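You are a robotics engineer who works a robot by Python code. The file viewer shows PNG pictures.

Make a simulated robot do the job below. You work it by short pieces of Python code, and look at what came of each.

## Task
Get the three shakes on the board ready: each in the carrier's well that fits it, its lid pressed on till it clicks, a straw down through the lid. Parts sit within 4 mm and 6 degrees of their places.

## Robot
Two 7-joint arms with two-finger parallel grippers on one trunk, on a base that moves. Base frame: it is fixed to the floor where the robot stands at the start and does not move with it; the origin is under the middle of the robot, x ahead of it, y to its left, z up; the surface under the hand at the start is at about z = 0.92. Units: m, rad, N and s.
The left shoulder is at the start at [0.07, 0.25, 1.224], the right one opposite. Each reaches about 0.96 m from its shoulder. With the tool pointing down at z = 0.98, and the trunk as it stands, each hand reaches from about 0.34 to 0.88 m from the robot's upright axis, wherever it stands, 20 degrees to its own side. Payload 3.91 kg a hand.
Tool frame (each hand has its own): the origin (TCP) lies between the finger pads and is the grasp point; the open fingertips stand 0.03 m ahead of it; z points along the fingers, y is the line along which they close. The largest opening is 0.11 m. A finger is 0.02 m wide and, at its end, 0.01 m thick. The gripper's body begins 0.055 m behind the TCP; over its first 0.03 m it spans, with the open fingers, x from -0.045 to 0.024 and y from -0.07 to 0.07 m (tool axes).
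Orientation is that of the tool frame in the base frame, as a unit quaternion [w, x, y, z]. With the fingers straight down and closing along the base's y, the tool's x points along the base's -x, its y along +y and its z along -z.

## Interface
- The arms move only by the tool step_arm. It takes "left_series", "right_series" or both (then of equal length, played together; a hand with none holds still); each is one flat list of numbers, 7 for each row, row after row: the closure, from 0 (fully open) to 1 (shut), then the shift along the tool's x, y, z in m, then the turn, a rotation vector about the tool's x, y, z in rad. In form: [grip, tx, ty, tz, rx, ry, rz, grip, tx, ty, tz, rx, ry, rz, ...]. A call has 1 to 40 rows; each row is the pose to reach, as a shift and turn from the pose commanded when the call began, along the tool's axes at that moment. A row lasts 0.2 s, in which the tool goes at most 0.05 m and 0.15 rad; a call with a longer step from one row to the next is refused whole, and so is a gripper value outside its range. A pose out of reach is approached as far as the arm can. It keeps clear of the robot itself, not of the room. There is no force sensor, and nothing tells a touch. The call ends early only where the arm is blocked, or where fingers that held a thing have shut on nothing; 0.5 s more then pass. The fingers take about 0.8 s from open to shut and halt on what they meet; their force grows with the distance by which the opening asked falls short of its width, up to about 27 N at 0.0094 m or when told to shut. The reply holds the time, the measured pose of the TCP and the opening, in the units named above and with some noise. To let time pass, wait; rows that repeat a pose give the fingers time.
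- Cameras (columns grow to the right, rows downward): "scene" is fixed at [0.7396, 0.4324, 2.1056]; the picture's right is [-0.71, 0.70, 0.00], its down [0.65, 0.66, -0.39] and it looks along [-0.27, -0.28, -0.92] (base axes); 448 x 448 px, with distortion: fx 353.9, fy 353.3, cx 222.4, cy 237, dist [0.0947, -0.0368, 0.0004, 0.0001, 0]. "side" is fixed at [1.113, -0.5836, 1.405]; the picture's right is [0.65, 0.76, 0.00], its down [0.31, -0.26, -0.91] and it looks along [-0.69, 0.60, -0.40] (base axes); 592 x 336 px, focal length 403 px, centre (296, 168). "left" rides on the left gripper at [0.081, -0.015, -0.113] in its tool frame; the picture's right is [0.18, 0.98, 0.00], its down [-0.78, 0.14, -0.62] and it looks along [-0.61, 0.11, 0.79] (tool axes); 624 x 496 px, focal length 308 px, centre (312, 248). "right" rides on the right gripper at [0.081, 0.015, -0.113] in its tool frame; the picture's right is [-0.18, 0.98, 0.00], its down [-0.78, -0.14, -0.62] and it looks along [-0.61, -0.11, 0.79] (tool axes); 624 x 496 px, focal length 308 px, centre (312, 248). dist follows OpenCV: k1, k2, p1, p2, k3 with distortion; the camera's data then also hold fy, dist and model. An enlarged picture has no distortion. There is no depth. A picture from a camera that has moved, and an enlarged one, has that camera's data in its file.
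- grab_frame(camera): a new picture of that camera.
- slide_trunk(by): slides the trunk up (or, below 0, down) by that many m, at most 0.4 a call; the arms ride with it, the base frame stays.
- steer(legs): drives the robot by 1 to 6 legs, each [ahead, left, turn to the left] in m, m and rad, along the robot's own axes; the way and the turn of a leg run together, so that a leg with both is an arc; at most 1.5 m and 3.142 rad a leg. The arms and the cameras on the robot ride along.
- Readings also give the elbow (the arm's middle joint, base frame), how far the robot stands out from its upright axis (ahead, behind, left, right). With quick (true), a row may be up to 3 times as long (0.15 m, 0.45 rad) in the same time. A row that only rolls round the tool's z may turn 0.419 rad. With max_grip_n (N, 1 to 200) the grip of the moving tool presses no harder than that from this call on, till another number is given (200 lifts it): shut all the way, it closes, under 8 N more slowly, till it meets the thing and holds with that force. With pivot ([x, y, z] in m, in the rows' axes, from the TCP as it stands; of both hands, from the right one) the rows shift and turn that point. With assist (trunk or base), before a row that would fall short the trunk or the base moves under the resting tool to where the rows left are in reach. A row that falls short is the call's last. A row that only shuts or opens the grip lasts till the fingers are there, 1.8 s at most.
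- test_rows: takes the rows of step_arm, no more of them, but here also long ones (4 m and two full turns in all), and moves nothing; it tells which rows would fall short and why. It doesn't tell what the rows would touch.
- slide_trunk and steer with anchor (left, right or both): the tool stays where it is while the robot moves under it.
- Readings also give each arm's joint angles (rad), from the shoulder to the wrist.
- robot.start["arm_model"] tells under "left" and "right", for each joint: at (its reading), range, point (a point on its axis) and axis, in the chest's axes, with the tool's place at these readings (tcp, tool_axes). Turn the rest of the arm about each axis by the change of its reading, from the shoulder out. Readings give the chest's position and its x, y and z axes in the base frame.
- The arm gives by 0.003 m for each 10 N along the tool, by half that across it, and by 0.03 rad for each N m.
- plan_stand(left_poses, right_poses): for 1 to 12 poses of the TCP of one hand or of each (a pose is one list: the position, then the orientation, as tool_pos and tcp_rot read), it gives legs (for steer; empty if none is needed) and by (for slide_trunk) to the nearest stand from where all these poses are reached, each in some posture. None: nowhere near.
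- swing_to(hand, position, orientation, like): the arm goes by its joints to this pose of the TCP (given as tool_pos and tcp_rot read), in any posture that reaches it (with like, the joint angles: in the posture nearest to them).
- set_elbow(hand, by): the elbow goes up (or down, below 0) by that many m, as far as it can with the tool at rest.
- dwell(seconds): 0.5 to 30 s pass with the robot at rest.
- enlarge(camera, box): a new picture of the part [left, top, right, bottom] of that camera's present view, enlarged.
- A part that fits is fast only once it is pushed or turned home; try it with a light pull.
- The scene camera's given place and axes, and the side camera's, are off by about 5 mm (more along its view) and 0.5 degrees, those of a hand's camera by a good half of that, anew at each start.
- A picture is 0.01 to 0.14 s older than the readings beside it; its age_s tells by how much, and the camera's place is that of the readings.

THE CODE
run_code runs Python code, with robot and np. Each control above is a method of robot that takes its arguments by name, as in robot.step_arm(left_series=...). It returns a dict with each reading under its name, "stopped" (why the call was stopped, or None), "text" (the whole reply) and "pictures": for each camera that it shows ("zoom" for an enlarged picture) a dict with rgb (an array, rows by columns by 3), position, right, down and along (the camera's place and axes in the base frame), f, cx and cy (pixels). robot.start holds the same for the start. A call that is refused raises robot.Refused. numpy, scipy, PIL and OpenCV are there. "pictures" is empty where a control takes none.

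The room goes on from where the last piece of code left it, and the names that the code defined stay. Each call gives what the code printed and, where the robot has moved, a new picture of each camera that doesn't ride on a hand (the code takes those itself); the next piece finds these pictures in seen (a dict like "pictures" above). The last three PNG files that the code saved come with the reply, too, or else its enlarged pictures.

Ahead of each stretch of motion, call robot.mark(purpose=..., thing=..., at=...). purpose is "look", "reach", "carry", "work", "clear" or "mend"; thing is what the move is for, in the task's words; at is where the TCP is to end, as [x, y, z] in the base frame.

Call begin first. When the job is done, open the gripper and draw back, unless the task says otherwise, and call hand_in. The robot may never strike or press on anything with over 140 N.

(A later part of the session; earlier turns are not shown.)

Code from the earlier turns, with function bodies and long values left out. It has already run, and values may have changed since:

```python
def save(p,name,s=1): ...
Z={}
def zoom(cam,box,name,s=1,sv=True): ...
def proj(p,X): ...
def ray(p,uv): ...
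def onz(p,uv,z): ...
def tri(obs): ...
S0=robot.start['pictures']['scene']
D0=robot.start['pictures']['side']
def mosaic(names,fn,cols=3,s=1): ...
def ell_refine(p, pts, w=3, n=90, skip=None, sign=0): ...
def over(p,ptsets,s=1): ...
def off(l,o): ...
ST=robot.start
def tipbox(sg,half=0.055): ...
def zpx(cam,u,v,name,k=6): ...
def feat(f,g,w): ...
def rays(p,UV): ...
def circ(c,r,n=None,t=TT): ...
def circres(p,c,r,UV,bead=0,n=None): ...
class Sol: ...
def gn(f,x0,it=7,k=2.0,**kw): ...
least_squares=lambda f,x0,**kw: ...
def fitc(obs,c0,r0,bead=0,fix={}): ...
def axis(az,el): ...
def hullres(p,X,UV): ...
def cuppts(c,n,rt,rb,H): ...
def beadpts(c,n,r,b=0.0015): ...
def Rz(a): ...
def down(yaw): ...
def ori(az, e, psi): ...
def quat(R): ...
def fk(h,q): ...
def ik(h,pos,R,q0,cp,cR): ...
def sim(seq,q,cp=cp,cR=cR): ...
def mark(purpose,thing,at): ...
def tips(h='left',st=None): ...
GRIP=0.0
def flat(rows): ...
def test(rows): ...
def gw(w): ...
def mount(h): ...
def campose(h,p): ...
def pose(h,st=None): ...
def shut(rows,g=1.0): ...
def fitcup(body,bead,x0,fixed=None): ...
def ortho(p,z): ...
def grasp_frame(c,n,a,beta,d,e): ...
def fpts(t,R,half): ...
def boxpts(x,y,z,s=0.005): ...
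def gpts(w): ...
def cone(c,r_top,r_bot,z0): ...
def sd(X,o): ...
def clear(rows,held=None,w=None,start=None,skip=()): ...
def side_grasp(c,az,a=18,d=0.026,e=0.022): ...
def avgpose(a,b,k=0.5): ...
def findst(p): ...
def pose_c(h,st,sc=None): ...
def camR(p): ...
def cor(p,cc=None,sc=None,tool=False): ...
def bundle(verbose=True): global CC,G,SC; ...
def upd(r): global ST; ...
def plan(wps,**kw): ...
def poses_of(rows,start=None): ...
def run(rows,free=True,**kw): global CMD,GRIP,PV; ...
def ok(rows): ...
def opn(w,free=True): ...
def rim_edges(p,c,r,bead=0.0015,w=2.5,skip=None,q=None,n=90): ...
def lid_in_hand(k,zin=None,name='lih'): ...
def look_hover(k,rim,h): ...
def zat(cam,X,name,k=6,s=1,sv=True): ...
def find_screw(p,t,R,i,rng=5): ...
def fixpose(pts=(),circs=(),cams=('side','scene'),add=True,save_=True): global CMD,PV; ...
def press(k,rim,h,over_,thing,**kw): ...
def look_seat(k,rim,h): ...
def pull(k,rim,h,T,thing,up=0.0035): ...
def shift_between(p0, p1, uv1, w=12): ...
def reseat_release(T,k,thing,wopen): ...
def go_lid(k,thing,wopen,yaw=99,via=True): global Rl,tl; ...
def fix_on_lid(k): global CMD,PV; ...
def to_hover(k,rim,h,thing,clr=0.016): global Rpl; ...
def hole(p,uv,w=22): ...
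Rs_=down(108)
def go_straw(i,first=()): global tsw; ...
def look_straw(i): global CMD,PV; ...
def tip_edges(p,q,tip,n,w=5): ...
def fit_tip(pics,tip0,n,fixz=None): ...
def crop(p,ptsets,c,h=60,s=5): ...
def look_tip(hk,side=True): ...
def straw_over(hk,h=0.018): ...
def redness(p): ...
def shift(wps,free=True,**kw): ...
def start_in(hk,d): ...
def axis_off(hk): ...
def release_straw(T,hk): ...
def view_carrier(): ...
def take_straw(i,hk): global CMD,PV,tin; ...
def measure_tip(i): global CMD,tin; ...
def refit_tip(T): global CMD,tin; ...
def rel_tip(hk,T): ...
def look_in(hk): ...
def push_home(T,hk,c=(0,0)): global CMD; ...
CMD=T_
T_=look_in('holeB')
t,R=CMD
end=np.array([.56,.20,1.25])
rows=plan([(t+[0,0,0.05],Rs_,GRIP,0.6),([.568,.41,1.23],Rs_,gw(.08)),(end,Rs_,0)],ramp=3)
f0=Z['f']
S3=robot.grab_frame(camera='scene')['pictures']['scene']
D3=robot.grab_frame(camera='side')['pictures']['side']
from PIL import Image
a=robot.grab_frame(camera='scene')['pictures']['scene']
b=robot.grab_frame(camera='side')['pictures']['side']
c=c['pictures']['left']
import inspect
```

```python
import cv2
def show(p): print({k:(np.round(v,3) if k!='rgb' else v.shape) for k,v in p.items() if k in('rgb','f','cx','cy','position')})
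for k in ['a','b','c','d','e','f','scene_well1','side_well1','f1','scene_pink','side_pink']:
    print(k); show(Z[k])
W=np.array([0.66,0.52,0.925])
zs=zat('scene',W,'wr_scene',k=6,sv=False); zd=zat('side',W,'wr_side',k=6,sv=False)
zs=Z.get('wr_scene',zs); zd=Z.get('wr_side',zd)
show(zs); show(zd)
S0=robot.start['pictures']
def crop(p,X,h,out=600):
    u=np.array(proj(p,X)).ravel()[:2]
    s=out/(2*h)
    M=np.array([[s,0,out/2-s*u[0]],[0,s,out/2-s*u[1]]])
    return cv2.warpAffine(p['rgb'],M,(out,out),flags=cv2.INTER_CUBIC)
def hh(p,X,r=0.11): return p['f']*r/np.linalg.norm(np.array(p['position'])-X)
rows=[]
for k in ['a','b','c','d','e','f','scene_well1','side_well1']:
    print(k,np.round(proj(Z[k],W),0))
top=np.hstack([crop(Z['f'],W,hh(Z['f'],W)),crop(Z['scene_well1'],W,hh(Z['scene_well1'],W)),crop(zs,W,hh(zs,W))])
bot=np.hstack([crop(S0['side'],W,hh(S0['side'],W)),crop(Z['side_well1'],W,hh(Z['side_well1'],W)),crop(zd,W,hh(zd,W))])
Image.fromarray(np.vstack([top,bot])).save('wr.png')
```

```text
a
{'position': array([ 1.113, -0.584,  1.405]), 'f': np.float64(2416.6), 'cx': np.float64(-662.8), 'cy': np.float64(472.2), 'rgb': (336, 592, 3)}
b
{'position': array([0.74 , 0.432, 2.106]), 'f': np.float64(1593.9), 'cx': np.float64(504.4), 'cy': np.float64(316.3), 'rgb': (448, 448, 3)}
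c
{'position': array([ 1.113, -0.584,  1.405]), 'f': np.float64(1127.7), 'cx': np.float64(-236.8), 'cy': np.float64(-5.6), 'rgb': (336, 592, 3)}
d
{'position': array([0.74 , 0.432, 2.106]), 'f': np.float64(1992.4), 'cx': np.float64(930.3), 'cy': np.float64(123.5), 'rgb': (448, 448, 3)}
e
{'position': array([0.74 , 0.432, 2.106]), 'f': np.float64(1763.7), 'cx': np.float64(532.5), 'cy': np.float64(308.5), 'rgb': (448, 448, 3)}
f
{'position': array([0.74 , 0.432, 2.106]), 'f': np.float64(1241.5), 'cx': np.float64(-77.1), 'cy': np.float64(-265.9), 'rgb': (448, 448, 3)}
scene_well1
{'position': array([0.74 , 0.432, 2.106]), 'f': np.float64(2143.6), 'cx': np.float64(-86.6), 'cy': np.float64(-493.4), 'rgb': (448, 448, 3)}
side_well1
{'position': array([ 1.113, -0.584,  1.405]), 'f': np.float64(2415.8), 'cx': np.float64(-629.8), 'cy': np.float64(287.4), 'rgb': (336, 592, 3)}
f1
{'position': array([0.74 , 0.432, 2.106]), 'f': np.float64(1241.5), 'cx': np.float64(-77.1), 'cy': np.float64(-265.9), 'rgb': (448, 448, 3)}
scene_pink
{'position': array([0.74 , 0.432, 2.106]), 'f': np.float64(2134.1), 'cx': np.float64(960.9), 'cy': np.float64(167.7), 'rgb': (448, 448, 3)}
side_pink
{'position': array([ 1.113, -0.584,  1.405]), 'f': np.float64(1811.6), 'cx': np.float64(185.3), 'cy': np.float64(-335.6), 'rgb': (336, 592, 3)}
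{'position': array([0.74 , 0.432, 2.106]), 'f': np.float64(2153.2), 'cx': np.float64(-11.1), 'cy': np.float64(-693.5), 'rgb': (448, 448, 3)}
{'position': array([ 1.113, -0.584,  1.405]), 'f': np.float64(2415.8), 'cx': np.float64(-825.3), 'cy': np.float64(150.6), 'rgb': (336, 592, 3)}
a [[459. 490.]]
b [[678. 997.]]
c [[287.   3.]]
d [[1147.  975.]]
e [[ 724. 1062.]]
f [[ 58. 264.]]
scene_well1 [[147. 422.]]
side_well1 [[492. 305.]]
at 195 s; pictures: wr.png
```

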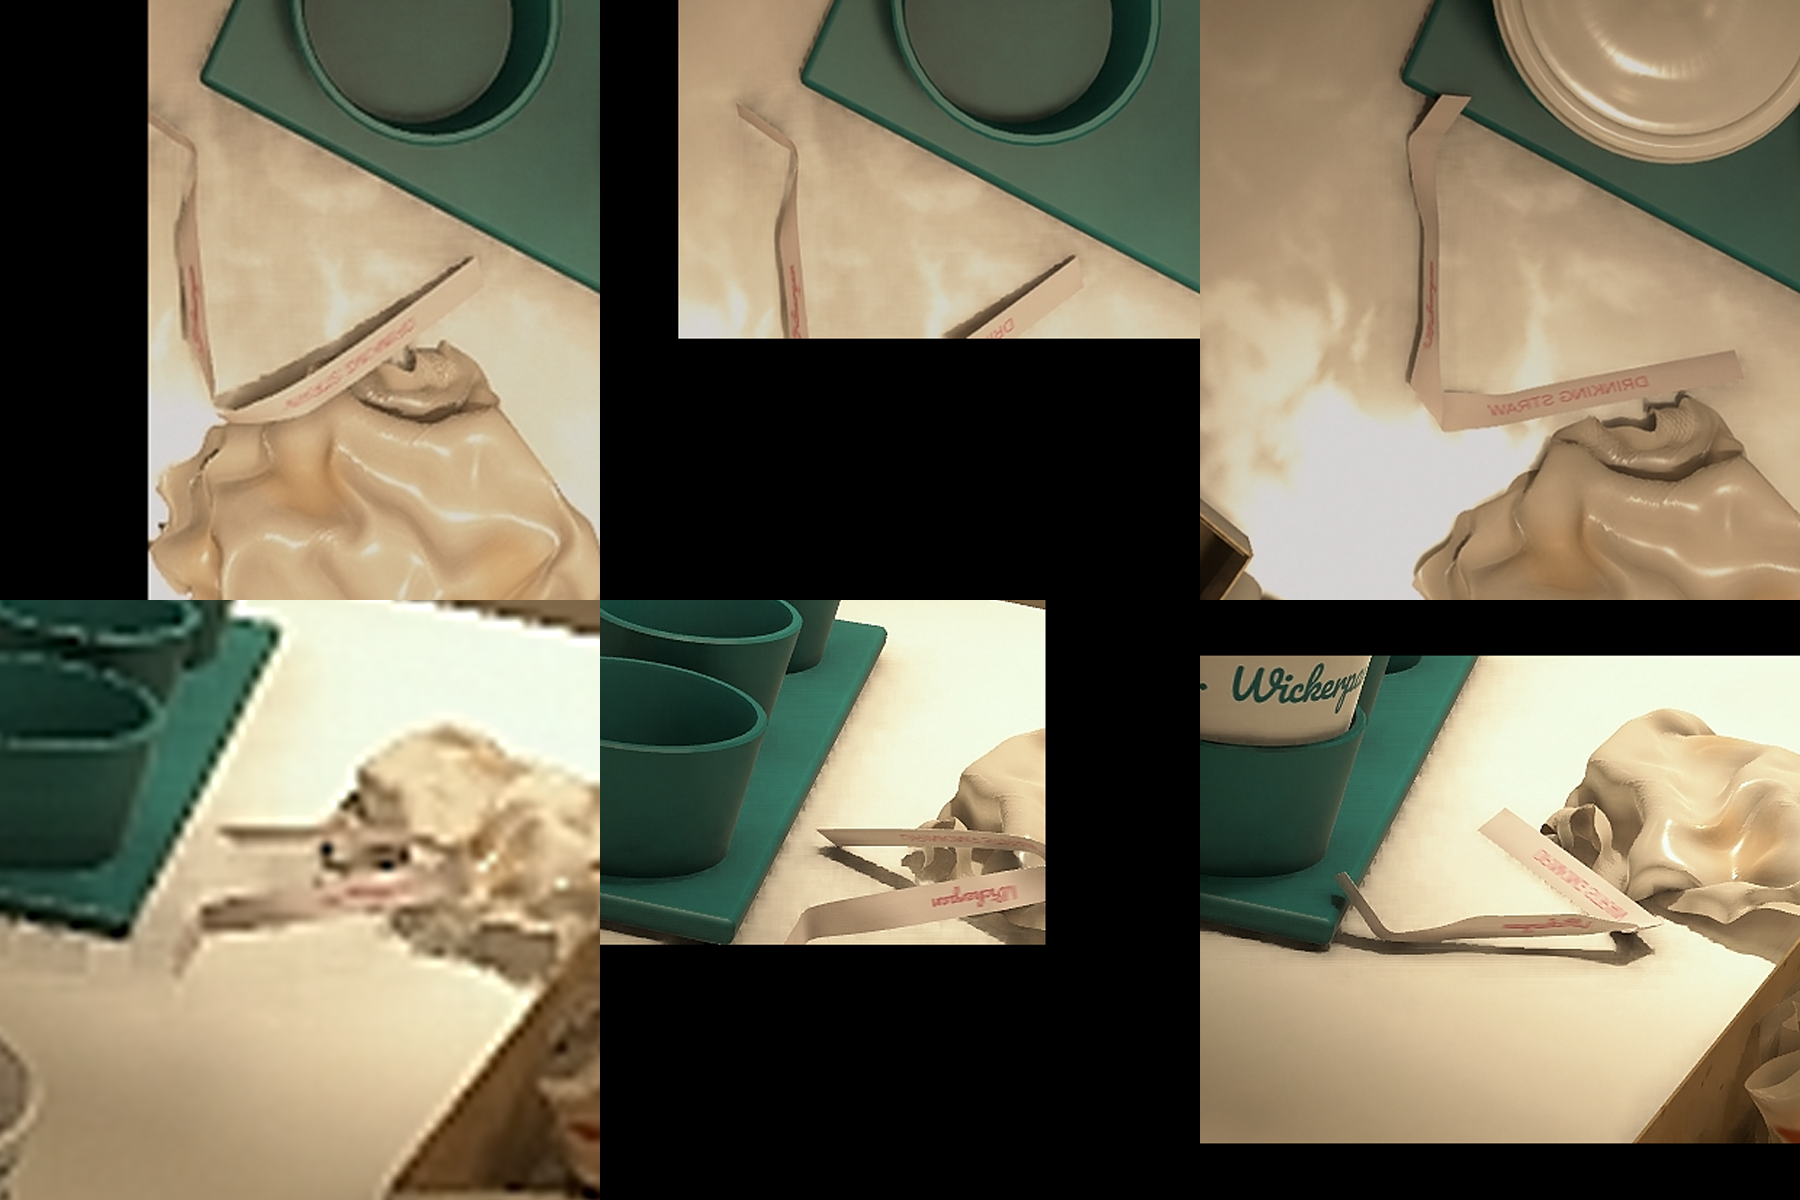

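```python
from scipy.spatial.transform import Rotation as Rr
def unc(p,uv,out=600):
    h=hh(p,W); u=np.array(proj(p,W)).ravel()[:2]; s=out/(2*h)
    return (np.array(uv,float)-out/2)/s+u
def ray_(p,uv):
    d=np.array(p['along'])+np.array(p['right'])*(uv[0]-p['cx'])/p['f']+np.array(p['down'])*(uv[1]-p['cy'])/p['f']
    return np.array(p['position']),d/np.linalg.norm(d)
def t2(obs):
    A=np.zeros((3,3));b=np.zeros(3);rs=[]
    for p,uv in obs:
        o,d=ray_(p,unc(p,uv)); P=np.eye(3)-np.outer(d,d); A+=P;b+=P@o; rs.append((o,P))
    X=np.linalg.solve(A,b)
    return X,[round(1000*np.linalg.norm(P@(X-o)),1) for o,P in rs]
bef={'tip':[(Z['scene_well1'],(139,105)),(S0['side'],(178,372))],
 'bend':[(Z['scene_well1'],(193,149)),(Z['side_well1'],(205,322))],
 'apex':[(Z['f'],(217,405)),(S0['side'],(447,268))],
 'B1':[(Z['scene_well1'],(474,257)),(Z['side_well1'],(235,245))],
 'B2':[(Z['scene_well1'],(484,285)),(Z['side_well1'],(217,230))],
 'B1x':[(Z['scene_well1'],(474,257)),(Z['side_well1'],(217,230))],
 'B2x':[(Z['scene_well1'],(484,285)),(Z['side_well1'],(235,245))],
 'logo0':[(Z['scene_well1'],(192,266)),(Z['side_well1'],(332,302))],
 'logo1':[(Z['f'],(199,341)),(Z['side_well1'],(417,291))]}
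aft={'tip':[(zs,(255,97)),(zd,(139,277))],
 'bend':[(zs,(222,139)),(zd,(188,336))],
 'apex':[(zs,(245,412)),(zd,(450,327))],
 'B1x':[(zs,(534,350)),(zd,(278,228))],
 'B2x':[(zs,(543,377)),(zd,(307,208))],
 'logo0':[(zs,(232,262)),(zd,(304,326))],
 'logo1':[(zs,(228,348)),(zd,(390,322))]}
Pb={k:t2(v) for k,v in bef.items()};Pa={k:t2(v) for k,v in aft.items()}
for k,v in Pb.items(): print('b',k,np.round(v[0],4),v[1])
for k,v in Pa.items(): print('a',k,np.round(v[0],4),v[1])
ks=list(aft)
B=np.array([Pb[k][0] for k in ks]);A=np.array([Pa[k][0] for k in ks])
r,e=Rr.align_vectors(A-A.mean(0),B-B.mean(0))
print(np.degrees(r.magnitude()),np.degrees(r.as_rotvec()),e,A.mean(0)-B.mean(0))
print(np.round(1000*(r.apply(B-B.mean(0))-(A-A.mean(0))),1))
print('tilt',np.degrees(np.arccos(r.as_matrix()[2,2])))
```

```text
b tip [0.6568 0.4403 0.9228] [np.float64(2.7), np.float64(2.7)]
b bend [0.6536 0.4625 0.9324] [np.float64(1.7), np.float64(1.7)]
b apex [0.7036 0.5205 0.951 ] [np.float64(0.3), np.float64(0.3)]
b B1 [0.6137 0.5546 0.9216] [np.float64(6.1), np.float64(6.1)]
b B2 [0.6116 0.5601 0.9232] [np.float64(0.8), np.float64(0.8)]
b B1x [0.611  0.5529 0.9259] [np.float64(2.6), np.float64(2.6)]
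b B2x [0.6143 0.5618 0.9188] [np.float64(2.6), np.float64(2.6)]
b logo0 [0.6811 0.4873 0.9417] [np.float64(2.1), np.float64(2.1)]
b logo1 [0.6976 0.505  0.9463] [np.float64(3.7), np.float64(3.7)]
a tip [0.6275 0.4658 0.9387] [np.float64(2.2), np.float64(2.2)]
a bend [0.6449 0.468  0.9231] [np.float64(3.3), np.float64(3.3)]
a apex [0.7009 0.5315 0.9266] [np.float64(3.0), np.float64(3.0)]
a B1x [0.6173 0.5869 0.9192] [np.float64(2.5), np.float64(2.5)]
a B2x [0.6225 0.5936 0.9268] [np.float64(2.9), np.float64(2.9)]
a logo0 [0.67   0.4967 0.9266] [np.float64(2.3), np.float64(2.3)]
a logo1 [0.69   0.5136 0.9298] [np.float64(2.0), np.float64(2.0)]
26.01575110530773 [ -6.5005  19.8668 -15.4879] 0.02918091104358345 [-0.0064  0.018  -0.0069]
[[  3.7  -4.7 -11.1]
 [ -7.9  15.8  11. ]
 [  1.9  -4.9  -0.2]
 [  0.8  -4.9   8.4]
 [ -1.8  -4.5  -8.3]
 [  1.2   3.8   3.5]
 [  2.   -0.6  -3.3]]
tilt 20.83878494545339
at 195 s; pictures: none, as the robot has not moved
```

Request:
hand_in()

```text
Handed in.
```

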